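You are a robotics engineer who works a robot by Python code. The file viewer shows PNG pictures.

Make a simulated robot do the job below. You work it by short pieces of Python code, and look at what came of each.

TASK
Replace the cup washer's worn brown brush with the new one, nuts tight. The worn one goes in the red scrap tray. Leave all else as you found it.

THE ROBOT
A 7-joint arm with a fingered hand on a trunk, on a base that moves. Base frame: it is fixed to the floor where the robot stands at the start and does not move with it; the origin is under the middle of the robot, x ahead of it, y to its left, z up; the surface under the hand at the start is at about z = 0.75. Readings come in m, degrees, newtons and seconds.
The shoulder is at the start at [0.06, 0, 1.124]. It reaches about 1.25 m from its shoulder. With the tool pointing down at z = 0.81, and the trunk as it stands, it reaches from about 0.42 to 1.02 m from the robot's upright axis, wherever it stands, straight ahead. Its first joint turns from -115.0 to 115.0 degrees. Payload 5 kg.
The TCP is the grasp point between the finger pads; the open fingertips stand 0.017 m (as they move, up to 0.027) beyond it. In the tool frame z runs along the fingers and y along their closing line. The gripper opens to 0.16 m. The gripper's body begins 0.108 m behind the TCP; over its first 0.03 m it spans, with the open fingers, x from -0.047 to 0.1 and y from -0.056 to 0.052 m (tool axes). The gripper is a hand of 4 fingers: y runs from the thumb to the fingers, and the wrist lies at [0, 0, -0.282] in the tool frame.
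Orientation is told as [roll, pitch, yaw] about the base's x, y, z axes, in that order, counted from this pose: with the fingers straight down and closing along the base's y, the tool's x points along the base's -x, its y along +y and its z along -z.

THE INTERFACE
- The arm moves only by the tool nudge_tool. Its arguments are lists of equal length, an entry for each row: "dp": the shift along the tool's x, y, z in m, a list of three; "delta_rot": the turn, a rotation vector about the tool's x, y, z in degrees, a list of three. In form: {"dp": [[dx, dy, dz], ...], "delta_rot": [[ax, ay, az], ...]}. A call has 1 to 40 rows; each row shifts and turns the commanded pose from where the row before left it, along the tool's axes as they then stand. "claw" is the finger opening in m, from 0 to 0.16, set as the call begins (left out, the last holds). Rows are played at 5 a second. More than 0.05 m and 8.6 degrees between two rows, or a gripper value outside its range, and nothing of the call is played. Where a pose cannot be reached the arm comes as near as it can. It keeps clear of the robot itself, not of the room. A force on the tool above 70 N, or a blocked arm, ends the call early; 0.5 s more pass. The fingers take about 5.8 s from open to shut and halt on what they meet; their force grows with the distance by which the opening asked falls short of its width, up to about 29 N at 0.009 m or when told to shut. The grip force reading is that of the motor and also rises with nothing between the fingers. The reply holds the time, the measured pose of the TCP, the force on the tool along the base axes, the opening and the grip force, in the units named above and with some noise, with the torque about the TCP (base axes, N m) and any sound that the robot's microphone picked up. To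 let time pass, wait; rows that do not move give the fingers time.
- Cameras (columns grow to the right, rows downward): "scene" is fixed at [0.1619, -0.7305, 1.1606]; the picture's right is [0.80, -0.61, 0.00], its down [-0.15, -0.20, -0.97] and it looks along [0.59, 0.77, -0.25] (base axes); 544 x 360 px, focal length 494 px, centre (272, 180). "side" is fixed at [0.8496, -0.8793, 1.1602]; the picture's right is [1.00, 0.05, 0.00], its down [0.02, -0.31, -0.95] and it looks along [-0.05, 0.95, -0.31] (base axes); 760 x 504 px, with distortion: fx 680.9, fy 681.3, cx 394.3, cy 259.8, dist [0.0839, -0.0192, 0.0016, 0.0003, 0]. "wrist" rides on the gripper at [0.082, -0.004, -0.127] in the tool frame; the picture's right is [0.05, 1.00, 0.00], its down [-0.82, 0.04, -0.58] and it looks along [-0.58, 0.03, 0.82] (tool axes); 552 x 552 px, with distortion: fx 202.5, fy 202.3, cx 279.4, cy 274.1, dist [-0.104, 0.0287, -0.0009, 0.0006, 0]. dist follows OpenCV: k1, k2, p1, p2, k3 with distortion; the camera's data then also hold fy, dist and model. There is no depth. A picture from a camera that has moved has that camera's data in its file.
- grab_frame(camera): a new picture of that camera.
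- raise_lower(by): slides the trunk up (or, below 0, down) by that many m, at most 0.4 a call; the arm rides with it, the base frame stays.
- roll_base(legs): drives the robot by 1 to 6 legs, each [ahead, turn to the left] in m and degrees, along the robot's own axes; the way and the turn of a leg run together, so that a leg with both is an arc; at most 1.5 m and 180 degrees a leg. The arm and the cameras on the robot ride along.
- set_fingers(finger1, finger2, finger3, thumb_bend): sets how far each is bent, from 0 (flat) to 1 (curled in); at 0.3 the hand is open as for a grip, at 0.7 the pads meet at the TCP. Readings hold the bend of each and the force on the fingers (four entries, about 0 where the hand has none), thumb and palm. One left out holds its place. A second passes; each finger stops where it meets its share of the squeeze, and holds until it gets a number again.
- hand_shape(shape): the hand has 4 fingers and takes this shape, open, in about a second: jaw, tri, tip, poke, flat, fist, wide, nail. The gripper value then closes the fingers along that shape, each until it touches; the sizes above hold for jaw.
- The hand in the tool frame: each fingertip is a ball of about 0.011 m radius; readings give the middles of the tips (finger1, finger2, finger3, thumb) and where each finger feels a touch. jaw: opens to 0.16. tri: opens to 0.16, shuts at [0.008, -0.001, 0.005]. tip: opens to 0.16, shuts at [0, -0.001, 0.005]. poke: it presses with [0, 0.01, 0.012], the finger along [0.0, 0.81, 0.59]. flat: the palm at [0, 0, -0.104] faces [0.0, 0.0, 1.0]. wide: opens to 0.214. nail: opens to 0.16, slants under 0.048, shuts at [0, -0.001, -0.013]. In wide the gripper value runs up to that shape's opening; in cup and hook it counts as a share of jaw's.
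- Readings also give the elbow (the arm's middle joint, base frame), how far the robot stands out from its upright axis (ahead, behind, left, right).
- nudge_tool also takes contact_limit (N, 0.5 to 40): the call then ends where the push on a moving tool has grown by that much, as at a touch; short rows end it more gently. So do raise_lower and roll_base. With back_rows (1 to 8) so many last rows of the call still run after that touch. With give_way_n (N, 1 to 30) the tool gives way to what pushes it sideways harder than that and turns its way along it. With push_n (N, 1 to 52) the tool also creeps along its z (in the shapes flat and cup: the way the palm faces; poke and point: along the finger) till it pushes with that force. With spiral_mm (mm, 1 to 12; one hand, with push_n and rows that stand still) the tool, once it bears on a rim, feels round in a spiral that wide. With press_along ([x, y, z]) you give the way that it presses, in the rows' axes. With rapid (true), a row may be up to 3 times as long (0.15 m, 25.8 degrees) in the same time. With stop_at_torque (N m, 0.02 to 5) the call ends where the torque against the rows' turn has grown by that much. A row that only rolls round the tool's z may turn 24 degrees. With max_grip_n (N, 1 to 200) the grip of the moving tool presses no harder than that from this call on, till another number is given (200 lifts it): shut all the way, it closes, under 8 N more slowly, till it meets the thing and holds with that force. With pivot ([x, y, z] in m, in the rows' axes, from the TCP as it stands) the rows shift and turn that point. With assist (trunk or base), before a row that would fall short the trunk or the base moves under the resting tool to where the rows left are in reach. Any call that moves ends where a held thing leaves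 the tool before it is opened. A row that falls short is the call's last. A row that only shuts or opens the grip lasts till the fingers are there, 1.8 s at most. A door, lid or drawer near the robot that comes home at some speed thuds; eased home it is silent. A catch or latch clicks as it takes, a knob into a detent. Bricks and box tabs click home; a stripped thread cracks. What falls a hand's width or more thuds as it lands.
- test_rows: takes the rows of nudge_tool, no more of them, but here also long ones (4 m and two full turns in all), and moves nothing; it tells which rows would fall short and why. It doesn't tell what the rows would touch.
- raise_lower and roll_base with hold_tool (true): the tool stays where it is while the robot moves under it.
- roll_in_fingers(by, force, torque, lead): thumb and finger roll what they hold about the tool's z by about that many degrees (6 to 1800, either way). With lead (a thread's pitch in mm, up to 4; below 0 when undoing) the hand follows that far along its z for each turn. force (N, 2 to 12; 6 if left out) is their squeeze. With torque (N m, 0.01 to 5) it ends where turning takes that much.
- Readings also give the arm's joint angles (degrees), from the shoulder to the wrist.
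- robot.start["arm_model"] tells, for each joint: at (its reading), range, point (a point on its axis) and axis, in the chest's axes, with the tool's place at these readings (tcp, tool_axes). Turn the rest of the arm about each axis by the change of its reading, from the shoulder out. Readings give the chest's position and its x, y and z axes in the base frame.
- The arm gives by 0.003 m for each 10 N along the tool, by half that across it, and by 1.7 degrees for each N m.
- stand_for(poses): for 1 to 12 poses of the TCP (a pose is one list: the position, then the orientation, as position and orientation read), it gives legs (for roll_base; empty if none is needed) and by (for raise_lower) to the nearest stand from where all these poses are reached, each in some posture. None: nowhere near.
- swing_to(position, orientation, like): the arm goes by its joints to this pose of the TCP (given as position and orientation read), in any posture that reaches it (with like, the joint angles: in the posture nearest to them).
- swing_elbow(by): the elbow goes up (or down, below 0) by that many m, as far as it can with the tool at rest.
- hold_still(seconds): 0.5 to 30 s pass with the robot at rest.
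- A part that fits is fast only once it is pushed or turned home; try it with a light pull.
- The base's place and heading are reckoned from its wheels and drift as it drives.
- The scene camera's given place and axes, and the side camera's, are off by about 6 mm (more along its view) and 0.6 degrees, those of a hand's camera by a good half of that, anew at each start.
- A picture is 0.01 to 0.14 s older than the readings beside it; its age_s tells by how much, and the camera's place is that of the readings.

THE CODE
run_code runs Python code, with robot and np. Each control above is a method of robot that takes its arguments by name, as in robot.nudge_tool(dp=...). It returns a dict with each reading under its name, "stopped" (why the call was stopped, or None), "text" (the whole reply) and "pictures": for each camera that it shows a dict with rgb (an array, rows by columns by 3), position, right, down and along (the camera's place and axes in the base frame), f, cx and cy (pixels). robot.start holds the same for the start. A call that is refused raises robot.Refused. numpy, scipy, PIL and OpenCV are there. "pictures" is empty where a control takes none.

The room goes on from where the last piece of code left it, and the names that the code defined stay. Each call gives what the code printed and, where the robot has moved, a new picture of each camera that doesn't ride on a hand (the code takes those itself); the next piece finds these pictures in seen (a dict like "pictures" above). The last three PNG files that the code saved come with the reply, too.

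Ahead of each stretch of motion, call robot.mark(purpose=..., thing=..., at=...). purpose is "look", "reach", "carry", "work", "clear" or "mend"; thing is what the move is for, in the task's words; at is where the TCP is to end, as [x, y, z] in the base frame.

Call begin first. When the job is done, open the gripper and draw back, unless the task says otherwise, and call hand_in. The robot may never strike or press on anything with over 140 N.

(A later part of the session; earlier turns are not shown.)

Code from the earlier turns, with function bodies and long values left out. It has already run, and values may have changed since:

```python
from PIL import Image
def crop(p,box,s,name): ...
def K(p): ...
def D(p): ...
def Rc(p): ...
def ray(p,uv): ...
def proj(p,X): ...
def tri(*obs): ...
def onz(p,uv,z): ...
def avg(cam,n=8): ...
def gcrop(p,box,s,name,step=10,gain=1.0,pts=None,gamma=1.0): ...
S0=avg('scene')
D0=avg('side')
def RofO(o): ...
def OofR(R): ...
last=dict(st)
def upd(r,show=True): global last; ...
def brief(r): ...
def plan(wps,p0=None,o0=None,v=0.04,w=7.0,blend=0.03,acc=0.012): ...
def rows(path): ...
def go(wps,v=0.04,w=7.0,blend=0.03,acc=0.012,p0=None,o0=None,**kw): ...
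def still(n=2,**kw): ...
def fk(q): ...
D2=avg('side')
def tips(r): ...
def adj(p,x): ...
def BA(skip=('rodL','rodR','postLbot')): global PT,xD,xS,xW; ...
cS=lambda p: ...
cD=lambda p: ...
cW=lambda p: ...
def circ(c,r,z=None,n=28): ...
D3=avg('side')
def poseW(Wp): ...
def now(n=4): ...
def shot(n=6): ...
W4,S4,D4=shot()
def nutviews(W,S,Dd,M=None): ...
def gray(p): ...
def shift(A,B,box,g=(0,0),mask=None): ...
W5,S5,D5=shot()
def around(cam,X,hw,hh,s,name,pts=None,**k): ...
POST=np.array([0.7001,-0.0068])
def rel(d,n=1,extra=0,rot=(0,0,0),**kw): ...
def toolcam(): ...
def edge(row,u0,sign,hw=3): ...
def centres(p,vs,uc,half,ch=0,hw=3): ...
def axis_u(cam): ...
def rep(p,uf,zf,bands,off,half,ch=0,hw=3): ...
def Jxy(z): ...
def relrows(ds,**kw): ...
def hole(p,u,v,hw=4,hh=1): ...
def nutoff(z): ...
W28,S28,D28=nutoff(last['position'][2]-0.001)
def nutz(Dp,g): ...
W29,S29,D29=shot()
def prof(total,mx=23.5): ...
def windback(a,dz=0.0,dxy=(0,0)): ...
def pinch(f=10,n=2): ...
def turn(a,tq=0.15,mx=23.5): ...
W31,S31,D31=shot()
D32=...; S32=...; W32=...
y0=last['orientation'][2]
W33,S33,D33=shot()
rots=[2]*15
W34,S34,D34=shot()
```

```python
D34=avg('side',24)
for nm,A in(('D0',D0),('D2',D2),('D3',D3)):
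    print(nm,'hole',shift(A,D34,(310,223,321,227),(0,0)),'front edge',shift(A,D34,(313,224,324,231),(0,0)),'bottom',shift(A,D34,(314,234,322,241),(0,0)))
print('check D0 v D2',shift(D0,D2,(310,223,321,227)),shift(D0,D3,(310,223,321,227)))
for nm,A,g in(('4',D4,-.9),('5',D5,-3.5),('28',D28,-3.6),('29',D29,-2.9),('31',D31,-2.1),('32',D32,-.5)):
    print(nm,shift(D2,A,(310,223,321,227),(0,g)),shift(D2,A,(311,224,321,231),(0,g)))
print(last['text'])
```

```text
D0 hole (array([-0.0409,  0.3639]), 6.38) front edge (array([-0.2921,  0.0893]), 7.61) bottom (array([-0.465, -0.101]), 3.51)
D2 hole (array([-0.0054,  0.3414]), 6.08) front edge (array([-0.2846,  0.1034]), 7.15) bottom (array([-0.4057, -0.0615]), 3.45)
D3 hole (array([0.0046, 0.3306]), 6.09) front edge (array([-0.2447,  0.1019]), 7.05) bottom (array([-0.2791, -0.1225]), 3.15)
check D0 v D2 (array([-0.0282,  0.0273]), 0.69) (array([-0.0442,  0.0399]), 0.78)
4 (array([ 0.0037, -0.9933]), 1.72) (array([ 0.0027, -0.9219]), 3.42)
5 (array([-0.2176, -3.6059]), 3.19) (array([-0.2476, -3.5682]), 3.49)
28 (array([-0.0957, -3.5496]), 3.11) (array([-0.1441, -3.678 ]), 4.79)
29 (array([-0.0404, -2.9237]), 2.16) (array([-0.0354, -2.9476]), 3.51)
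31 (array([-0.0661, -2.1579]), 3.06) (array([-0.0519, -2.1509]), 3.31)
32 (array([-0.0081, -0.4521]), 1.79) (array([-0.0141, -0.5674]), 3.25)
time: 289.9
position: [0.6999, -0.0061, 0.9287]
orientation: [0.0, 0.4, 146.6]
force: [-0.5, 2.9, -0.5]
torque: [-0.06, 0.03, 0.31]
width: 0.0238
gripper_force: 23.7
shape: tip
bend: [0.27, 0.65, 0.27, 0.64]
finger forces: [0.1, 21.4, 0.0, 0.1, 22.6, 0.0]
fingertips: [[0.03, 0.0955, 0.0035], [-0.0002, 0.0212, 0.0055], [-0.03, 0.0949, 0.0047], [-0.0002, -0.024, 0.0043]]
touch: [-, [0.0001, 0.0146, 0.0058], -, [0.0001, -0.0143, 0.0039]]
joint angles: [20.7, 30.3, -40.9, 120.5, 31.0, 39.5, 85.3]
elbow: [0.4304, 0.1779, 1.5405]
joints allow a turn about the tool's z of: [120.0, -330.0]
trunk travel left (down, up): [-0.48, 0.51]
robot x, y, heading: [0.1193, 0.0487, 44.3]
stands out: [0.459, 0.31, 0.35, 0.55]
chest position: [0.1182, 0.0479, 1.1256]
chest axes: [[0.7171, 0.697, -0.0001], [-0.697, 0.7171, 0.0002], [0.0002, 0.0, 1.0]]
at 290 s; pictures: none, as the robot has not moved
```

```python
for k in range(2):
    brief(robot.nudge_tool(dp=[[0,0,0]]*7,delta_rot=[[0,0,2]]*7,stop_at_torque=0.12))
    Dq=avg('side',4);b=shift(D2,Dq,(310,360,400,390))
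    print('turned',(y0-last['orientation'][2])%360,'base',b)
    if last['stopped'] or np.abs(b[0]).max()>0.5 or last['torque'][2]>0.44 or last['torque'][2]<0.32: break
W35,S35,D35=shot();nutviews(W35,S35,D35)
```

```text
{'stopped': 'stopped in row 7: the torque grew by the amount asked; the commanded pose is now the measured one', 'time': 292.9, 'position': [0.7, -0.0061, 0.9287], 'orientation': [0.2, 0.3, 133.7], 'force': [-1.5, -0.4, -0.3], 'torque': [-0.02, 0.0, 0.38], 'width': 0.0236, 'gripper_force': 23.4, 'finger forces': [0.0, 24.2, 0.1, 0.0, 24.0, 0.0], 'joint angles': [18.1, 31.6, -44.2, 120.3, 33.4, 40.8, 96.3]}
  | fingertips: [[0.03, 0.0955, 0.0035], [0.0003, 0.0225, 0.0065], [-0.03, 0.0949, 0.0047], [-0.0002, -0.024, 0.0043]]
  | touch: [-, [-0.0012, 0.014, 0.0059], -, [0.0011, -0.0149, 0.0045]]
  | joints allow a turn about the tool's z of: [100.0, -350.0]
  | stopped in row 7: the torque grew by the amount asked; the commanded pose is now the measured one
turned 272.6 base (array([-0.0421,  0.0251]), 1.25)
at 293 s; pictures: scene, side, a.png, b.png, c.png
```

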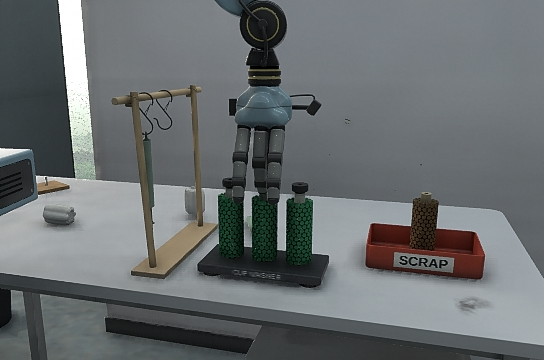

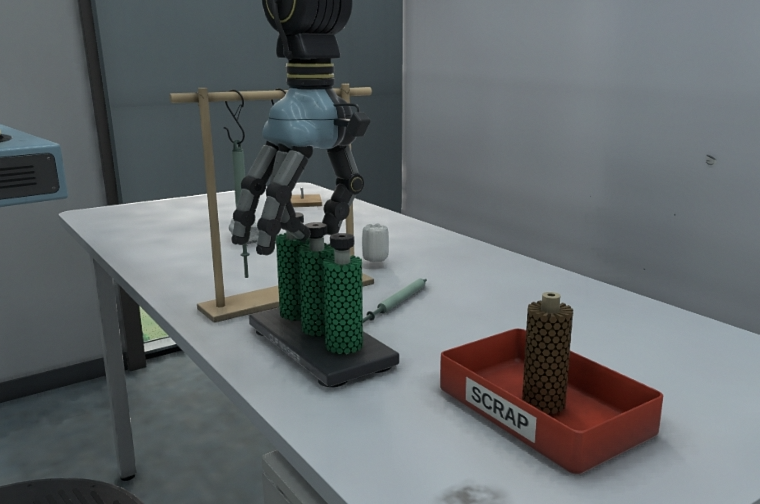

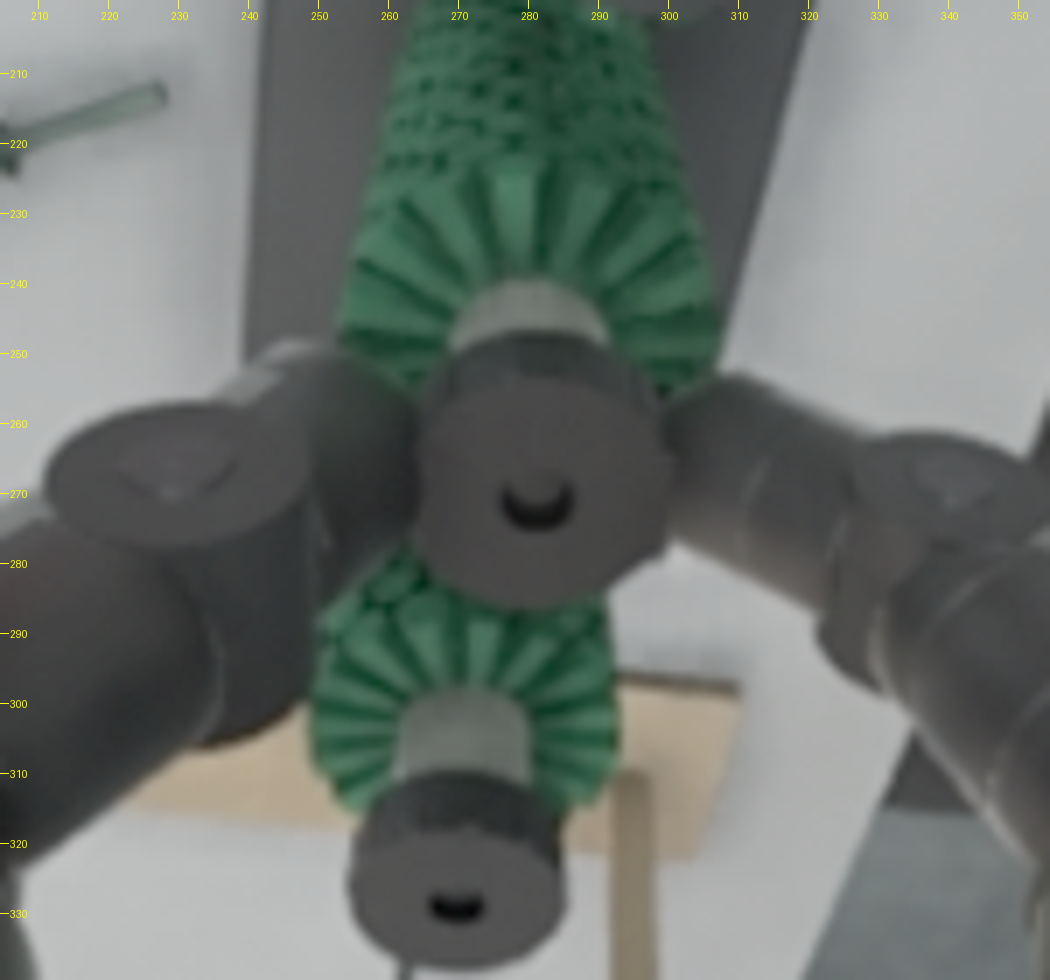

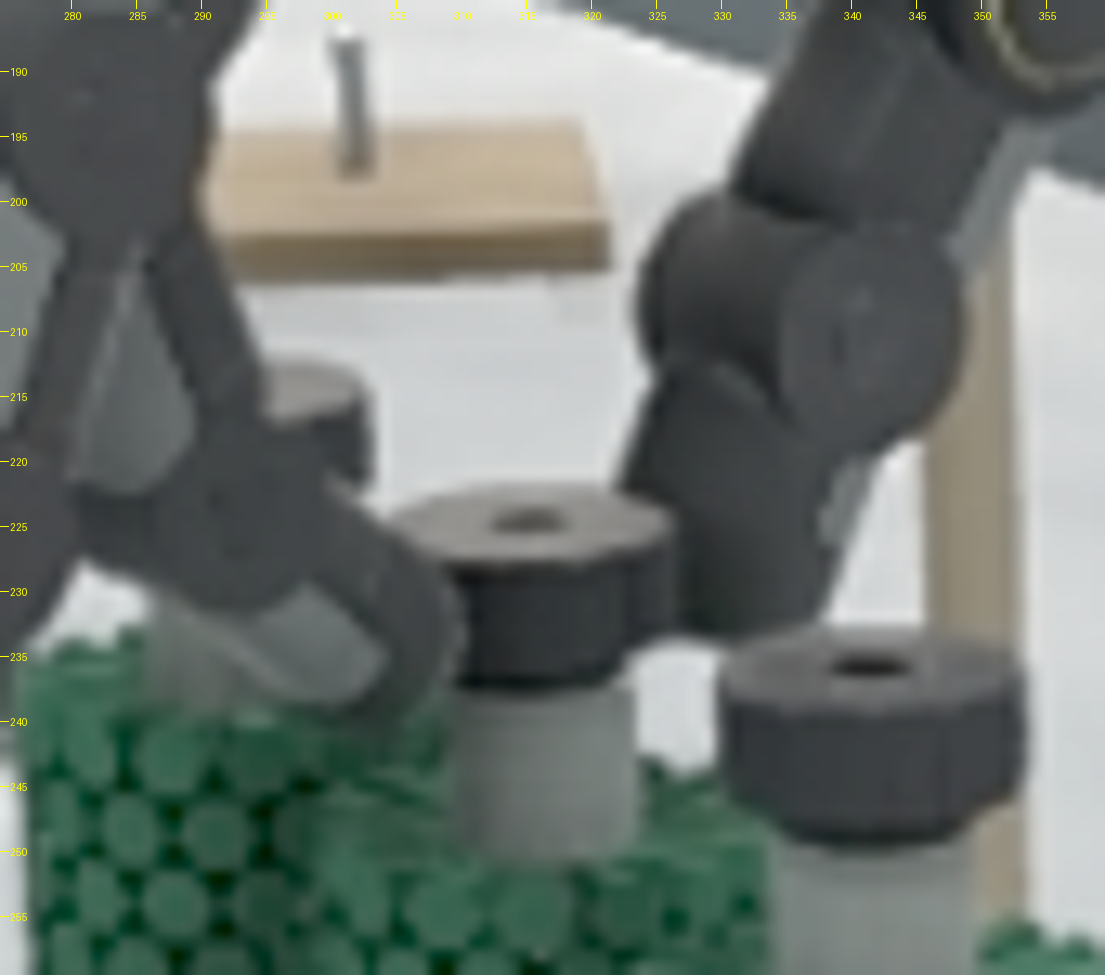

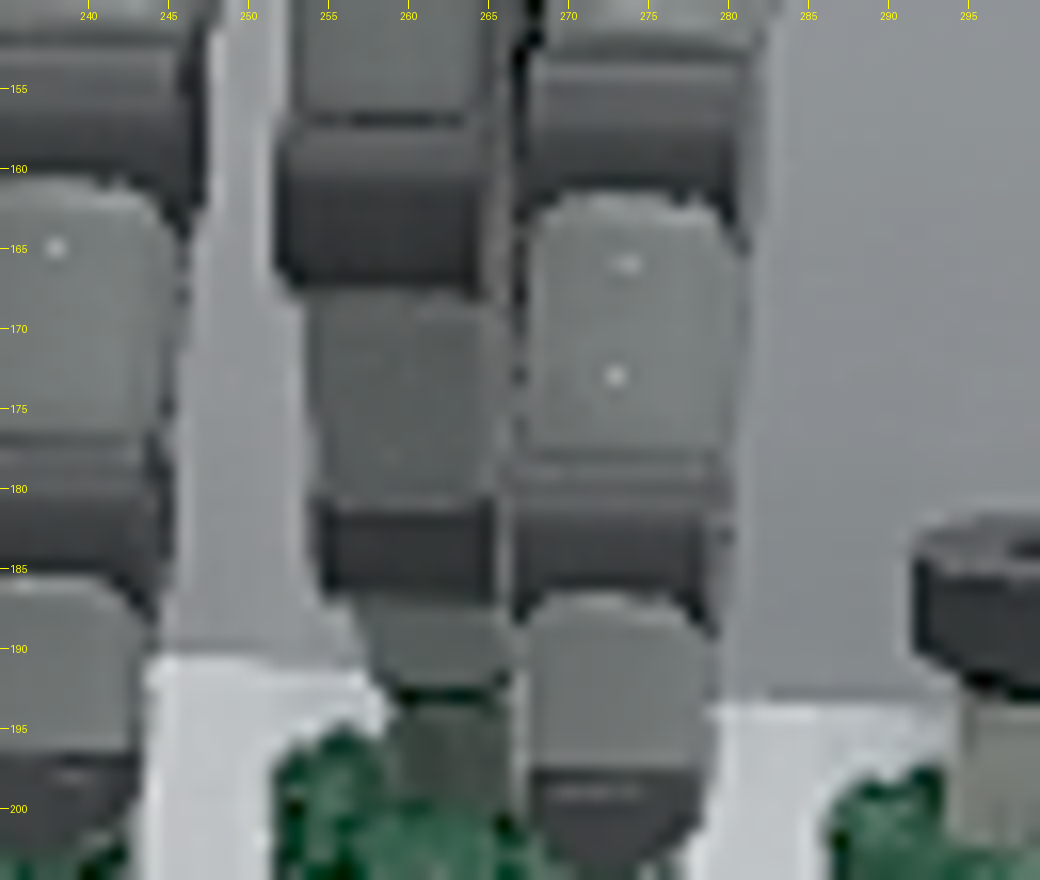

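```python
robot.mark(purpose='clear',thing="nut",at=[*POST,1.08])
r_=upd(robot.nudge_tool(dp=[[0,0,0]],delta_rot=[[0,0,0]],claw=0.045),False);print(r_['finger forces'],r_['width'])
if max(r_['finger forces'])<1:
    go([([*POST,1.08],last['orientation'])],v=0.03,acc=0.008,claw=0.08)
WF,SF,DF=shot(16)
gcrop(DF,(270,205,370,275),12,'a.png',gamma=0.7)
gcrop(WF,(0,0,552,552),2,'b.png',step=20)
dif=lambda A,B:np.clip(np.abs(A['rgb'].astype(float)-B['rgb'])*3,0,255).astype(np.uint8)
im=Image.new('RGB',(1304,504));im.paste(Image.fromarray(dif(D0,DF)),(0,0));im.paste(Image.fromarray(dif(S0,SF)),(760,0));im.save('c.png')
for nm,bx in dict(n1=(283,210,302,229),n2=(305,220,327,240),n3=(331,231,353,252),base=(310,360,400,390),board=(280,199,324,209),tray=(440,370,600,475),rack=(195,280,260,322),wand=(370,275,430,320),hang=(230,160,255,280)).items(): print(nm,shift(D0,DF,bx))
```

```text
[0.1, 0.0, 0.0, 0.1, 0.0, 0.0] 0.0464
{'stopped': None, 'time': 296.8, 'position': [0.7002, -0.0066, 1.0817], 'orientation': [0.1, 0.2, 133.0], 'force': [0.9, 1.0, -1.6], 'torque': [-0.02, -0.01, -0.01], 'width': 0.079, 'gripper_force': 0.0, 'finger forces': [0.0, 0.0, 0.0, 0.0, 0.0, 0.0], 'joint angles': [7.5, 19.8, -55.7, 114.2, 19.4, 55.7, 108.5]}
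  | fingertips: [[0.0301, 0.1253, -0.0159], [0.0, 0.0508, 0.0059], [-0.0302, 0.1221, -0.0123], [-0.0003, -0.0518, 0.0039]]
  | joints allow a turn about the tool's z of: [110.0, -300.0]
n1 (array([-0.0582,  0.0277]), 2.8)
n2 (array([0.1253, 0.0144]), 4.66)
n3 (array([ 0.0011, -0.0055]), 1.73)
base (array([-0.0467, -0.0327]), 1.84)
board (array([0.2713, 0.2115]), 15.85)
tray (array([0.0143, 0.0121]), 14.19)
rack (array([0.0091, 0.0072]), 2.58)
wand (array([-0.0102,  0.0175]), 0.64)
hang (array([ 0.0085, -0.0082]), 3.15)
at 297 s; pictures: scene, side, a.png, b.png, c.png
```

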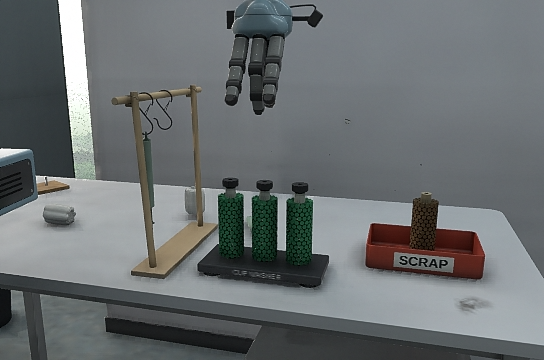

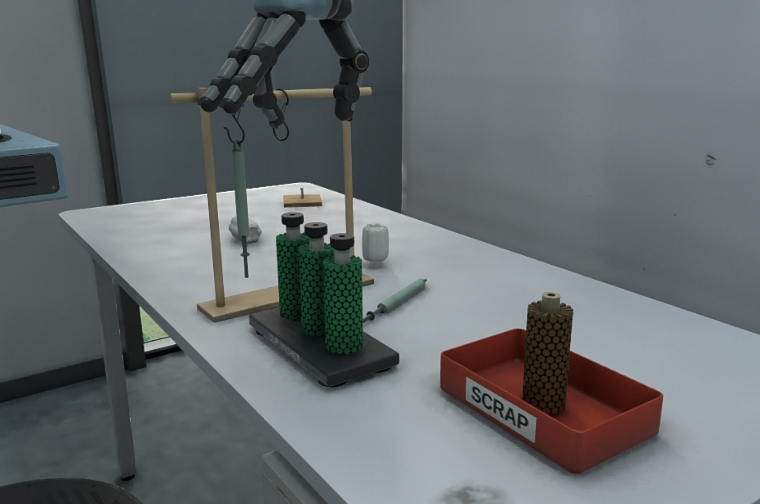

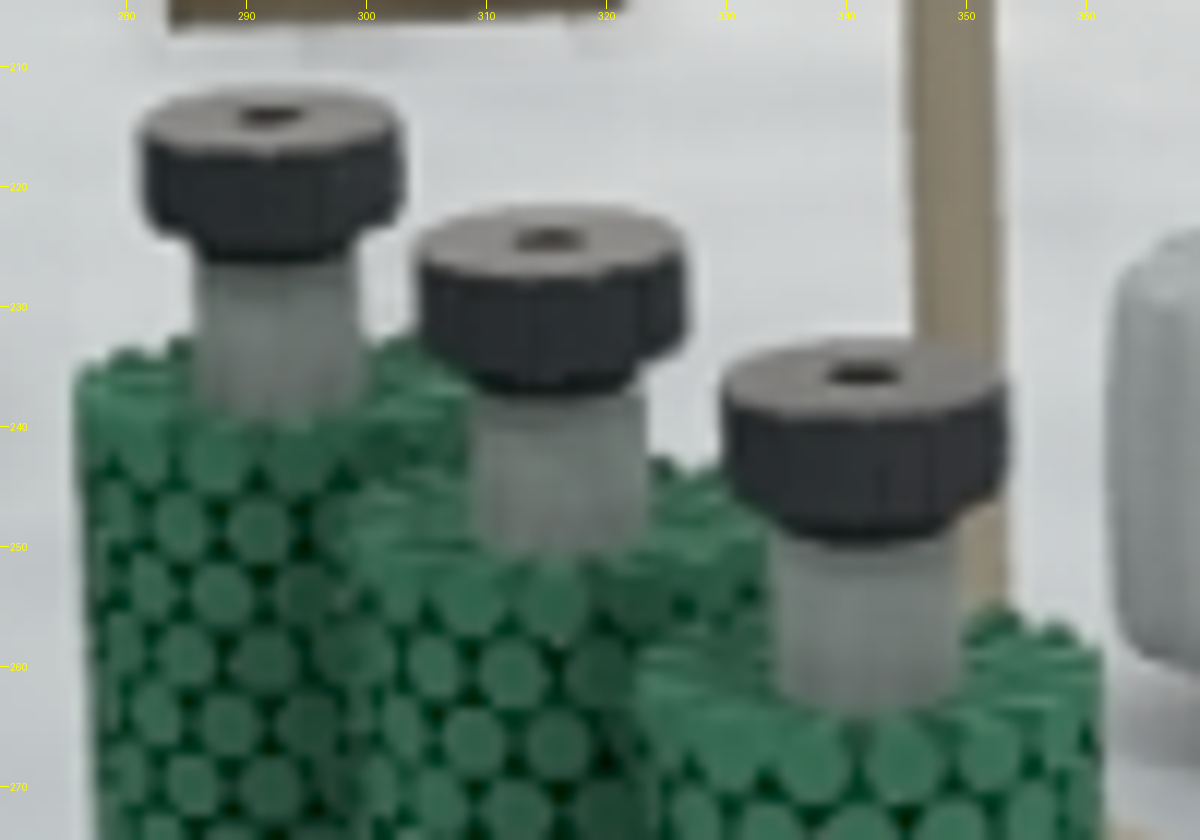

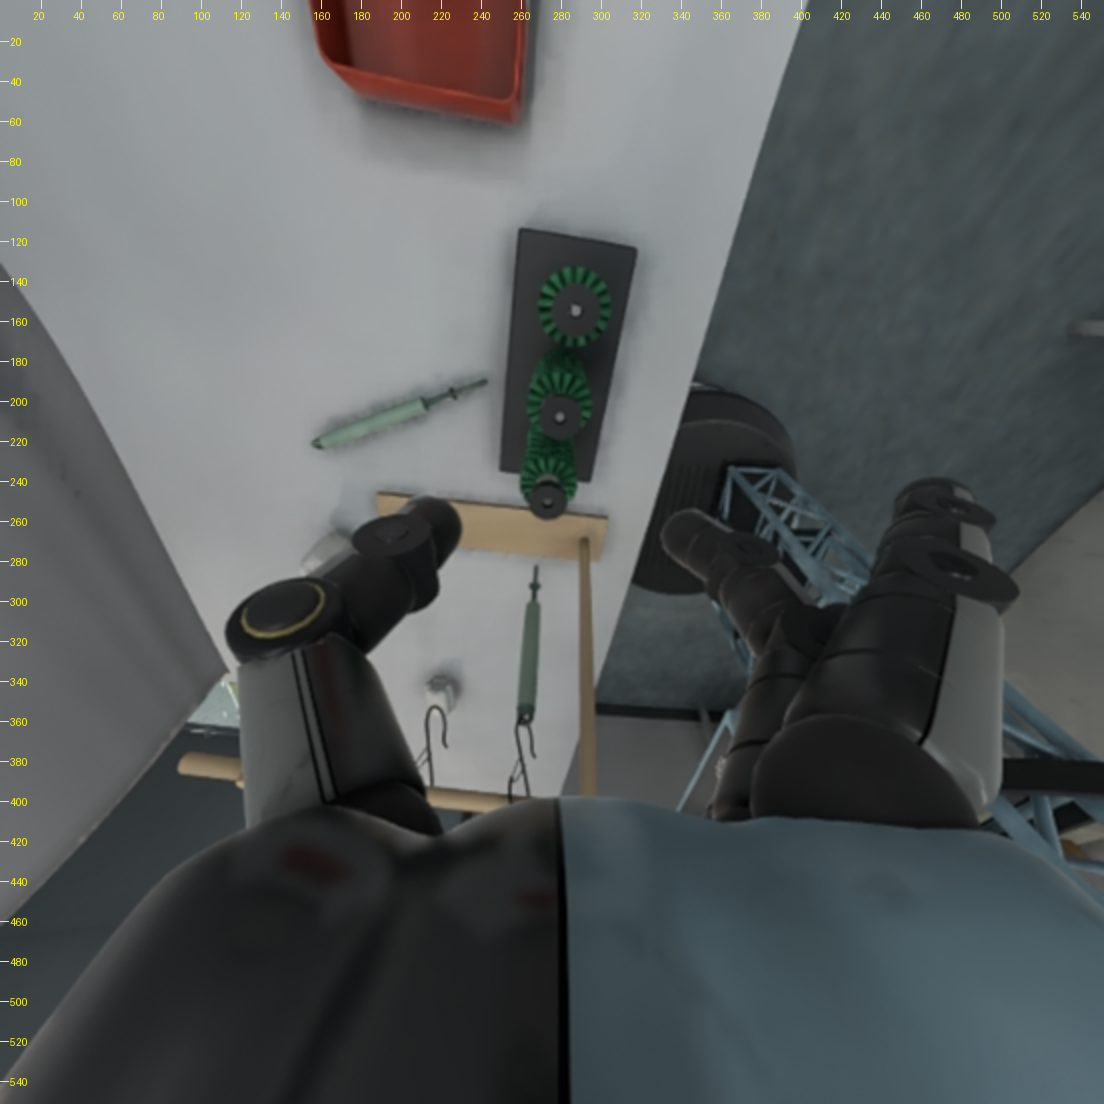

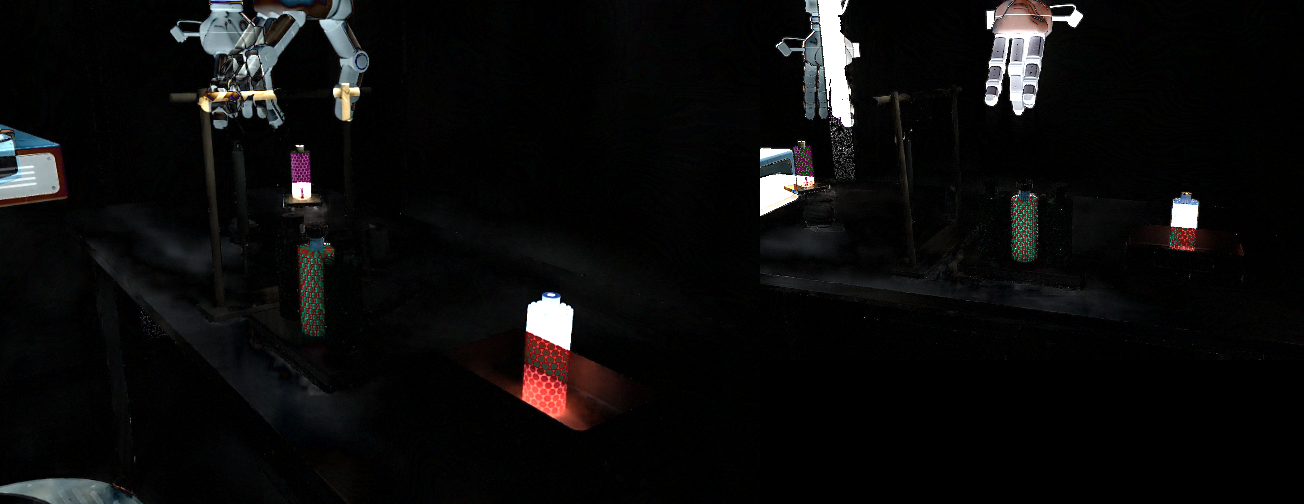

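Request:
hand_in()

```text
Handed in.
```

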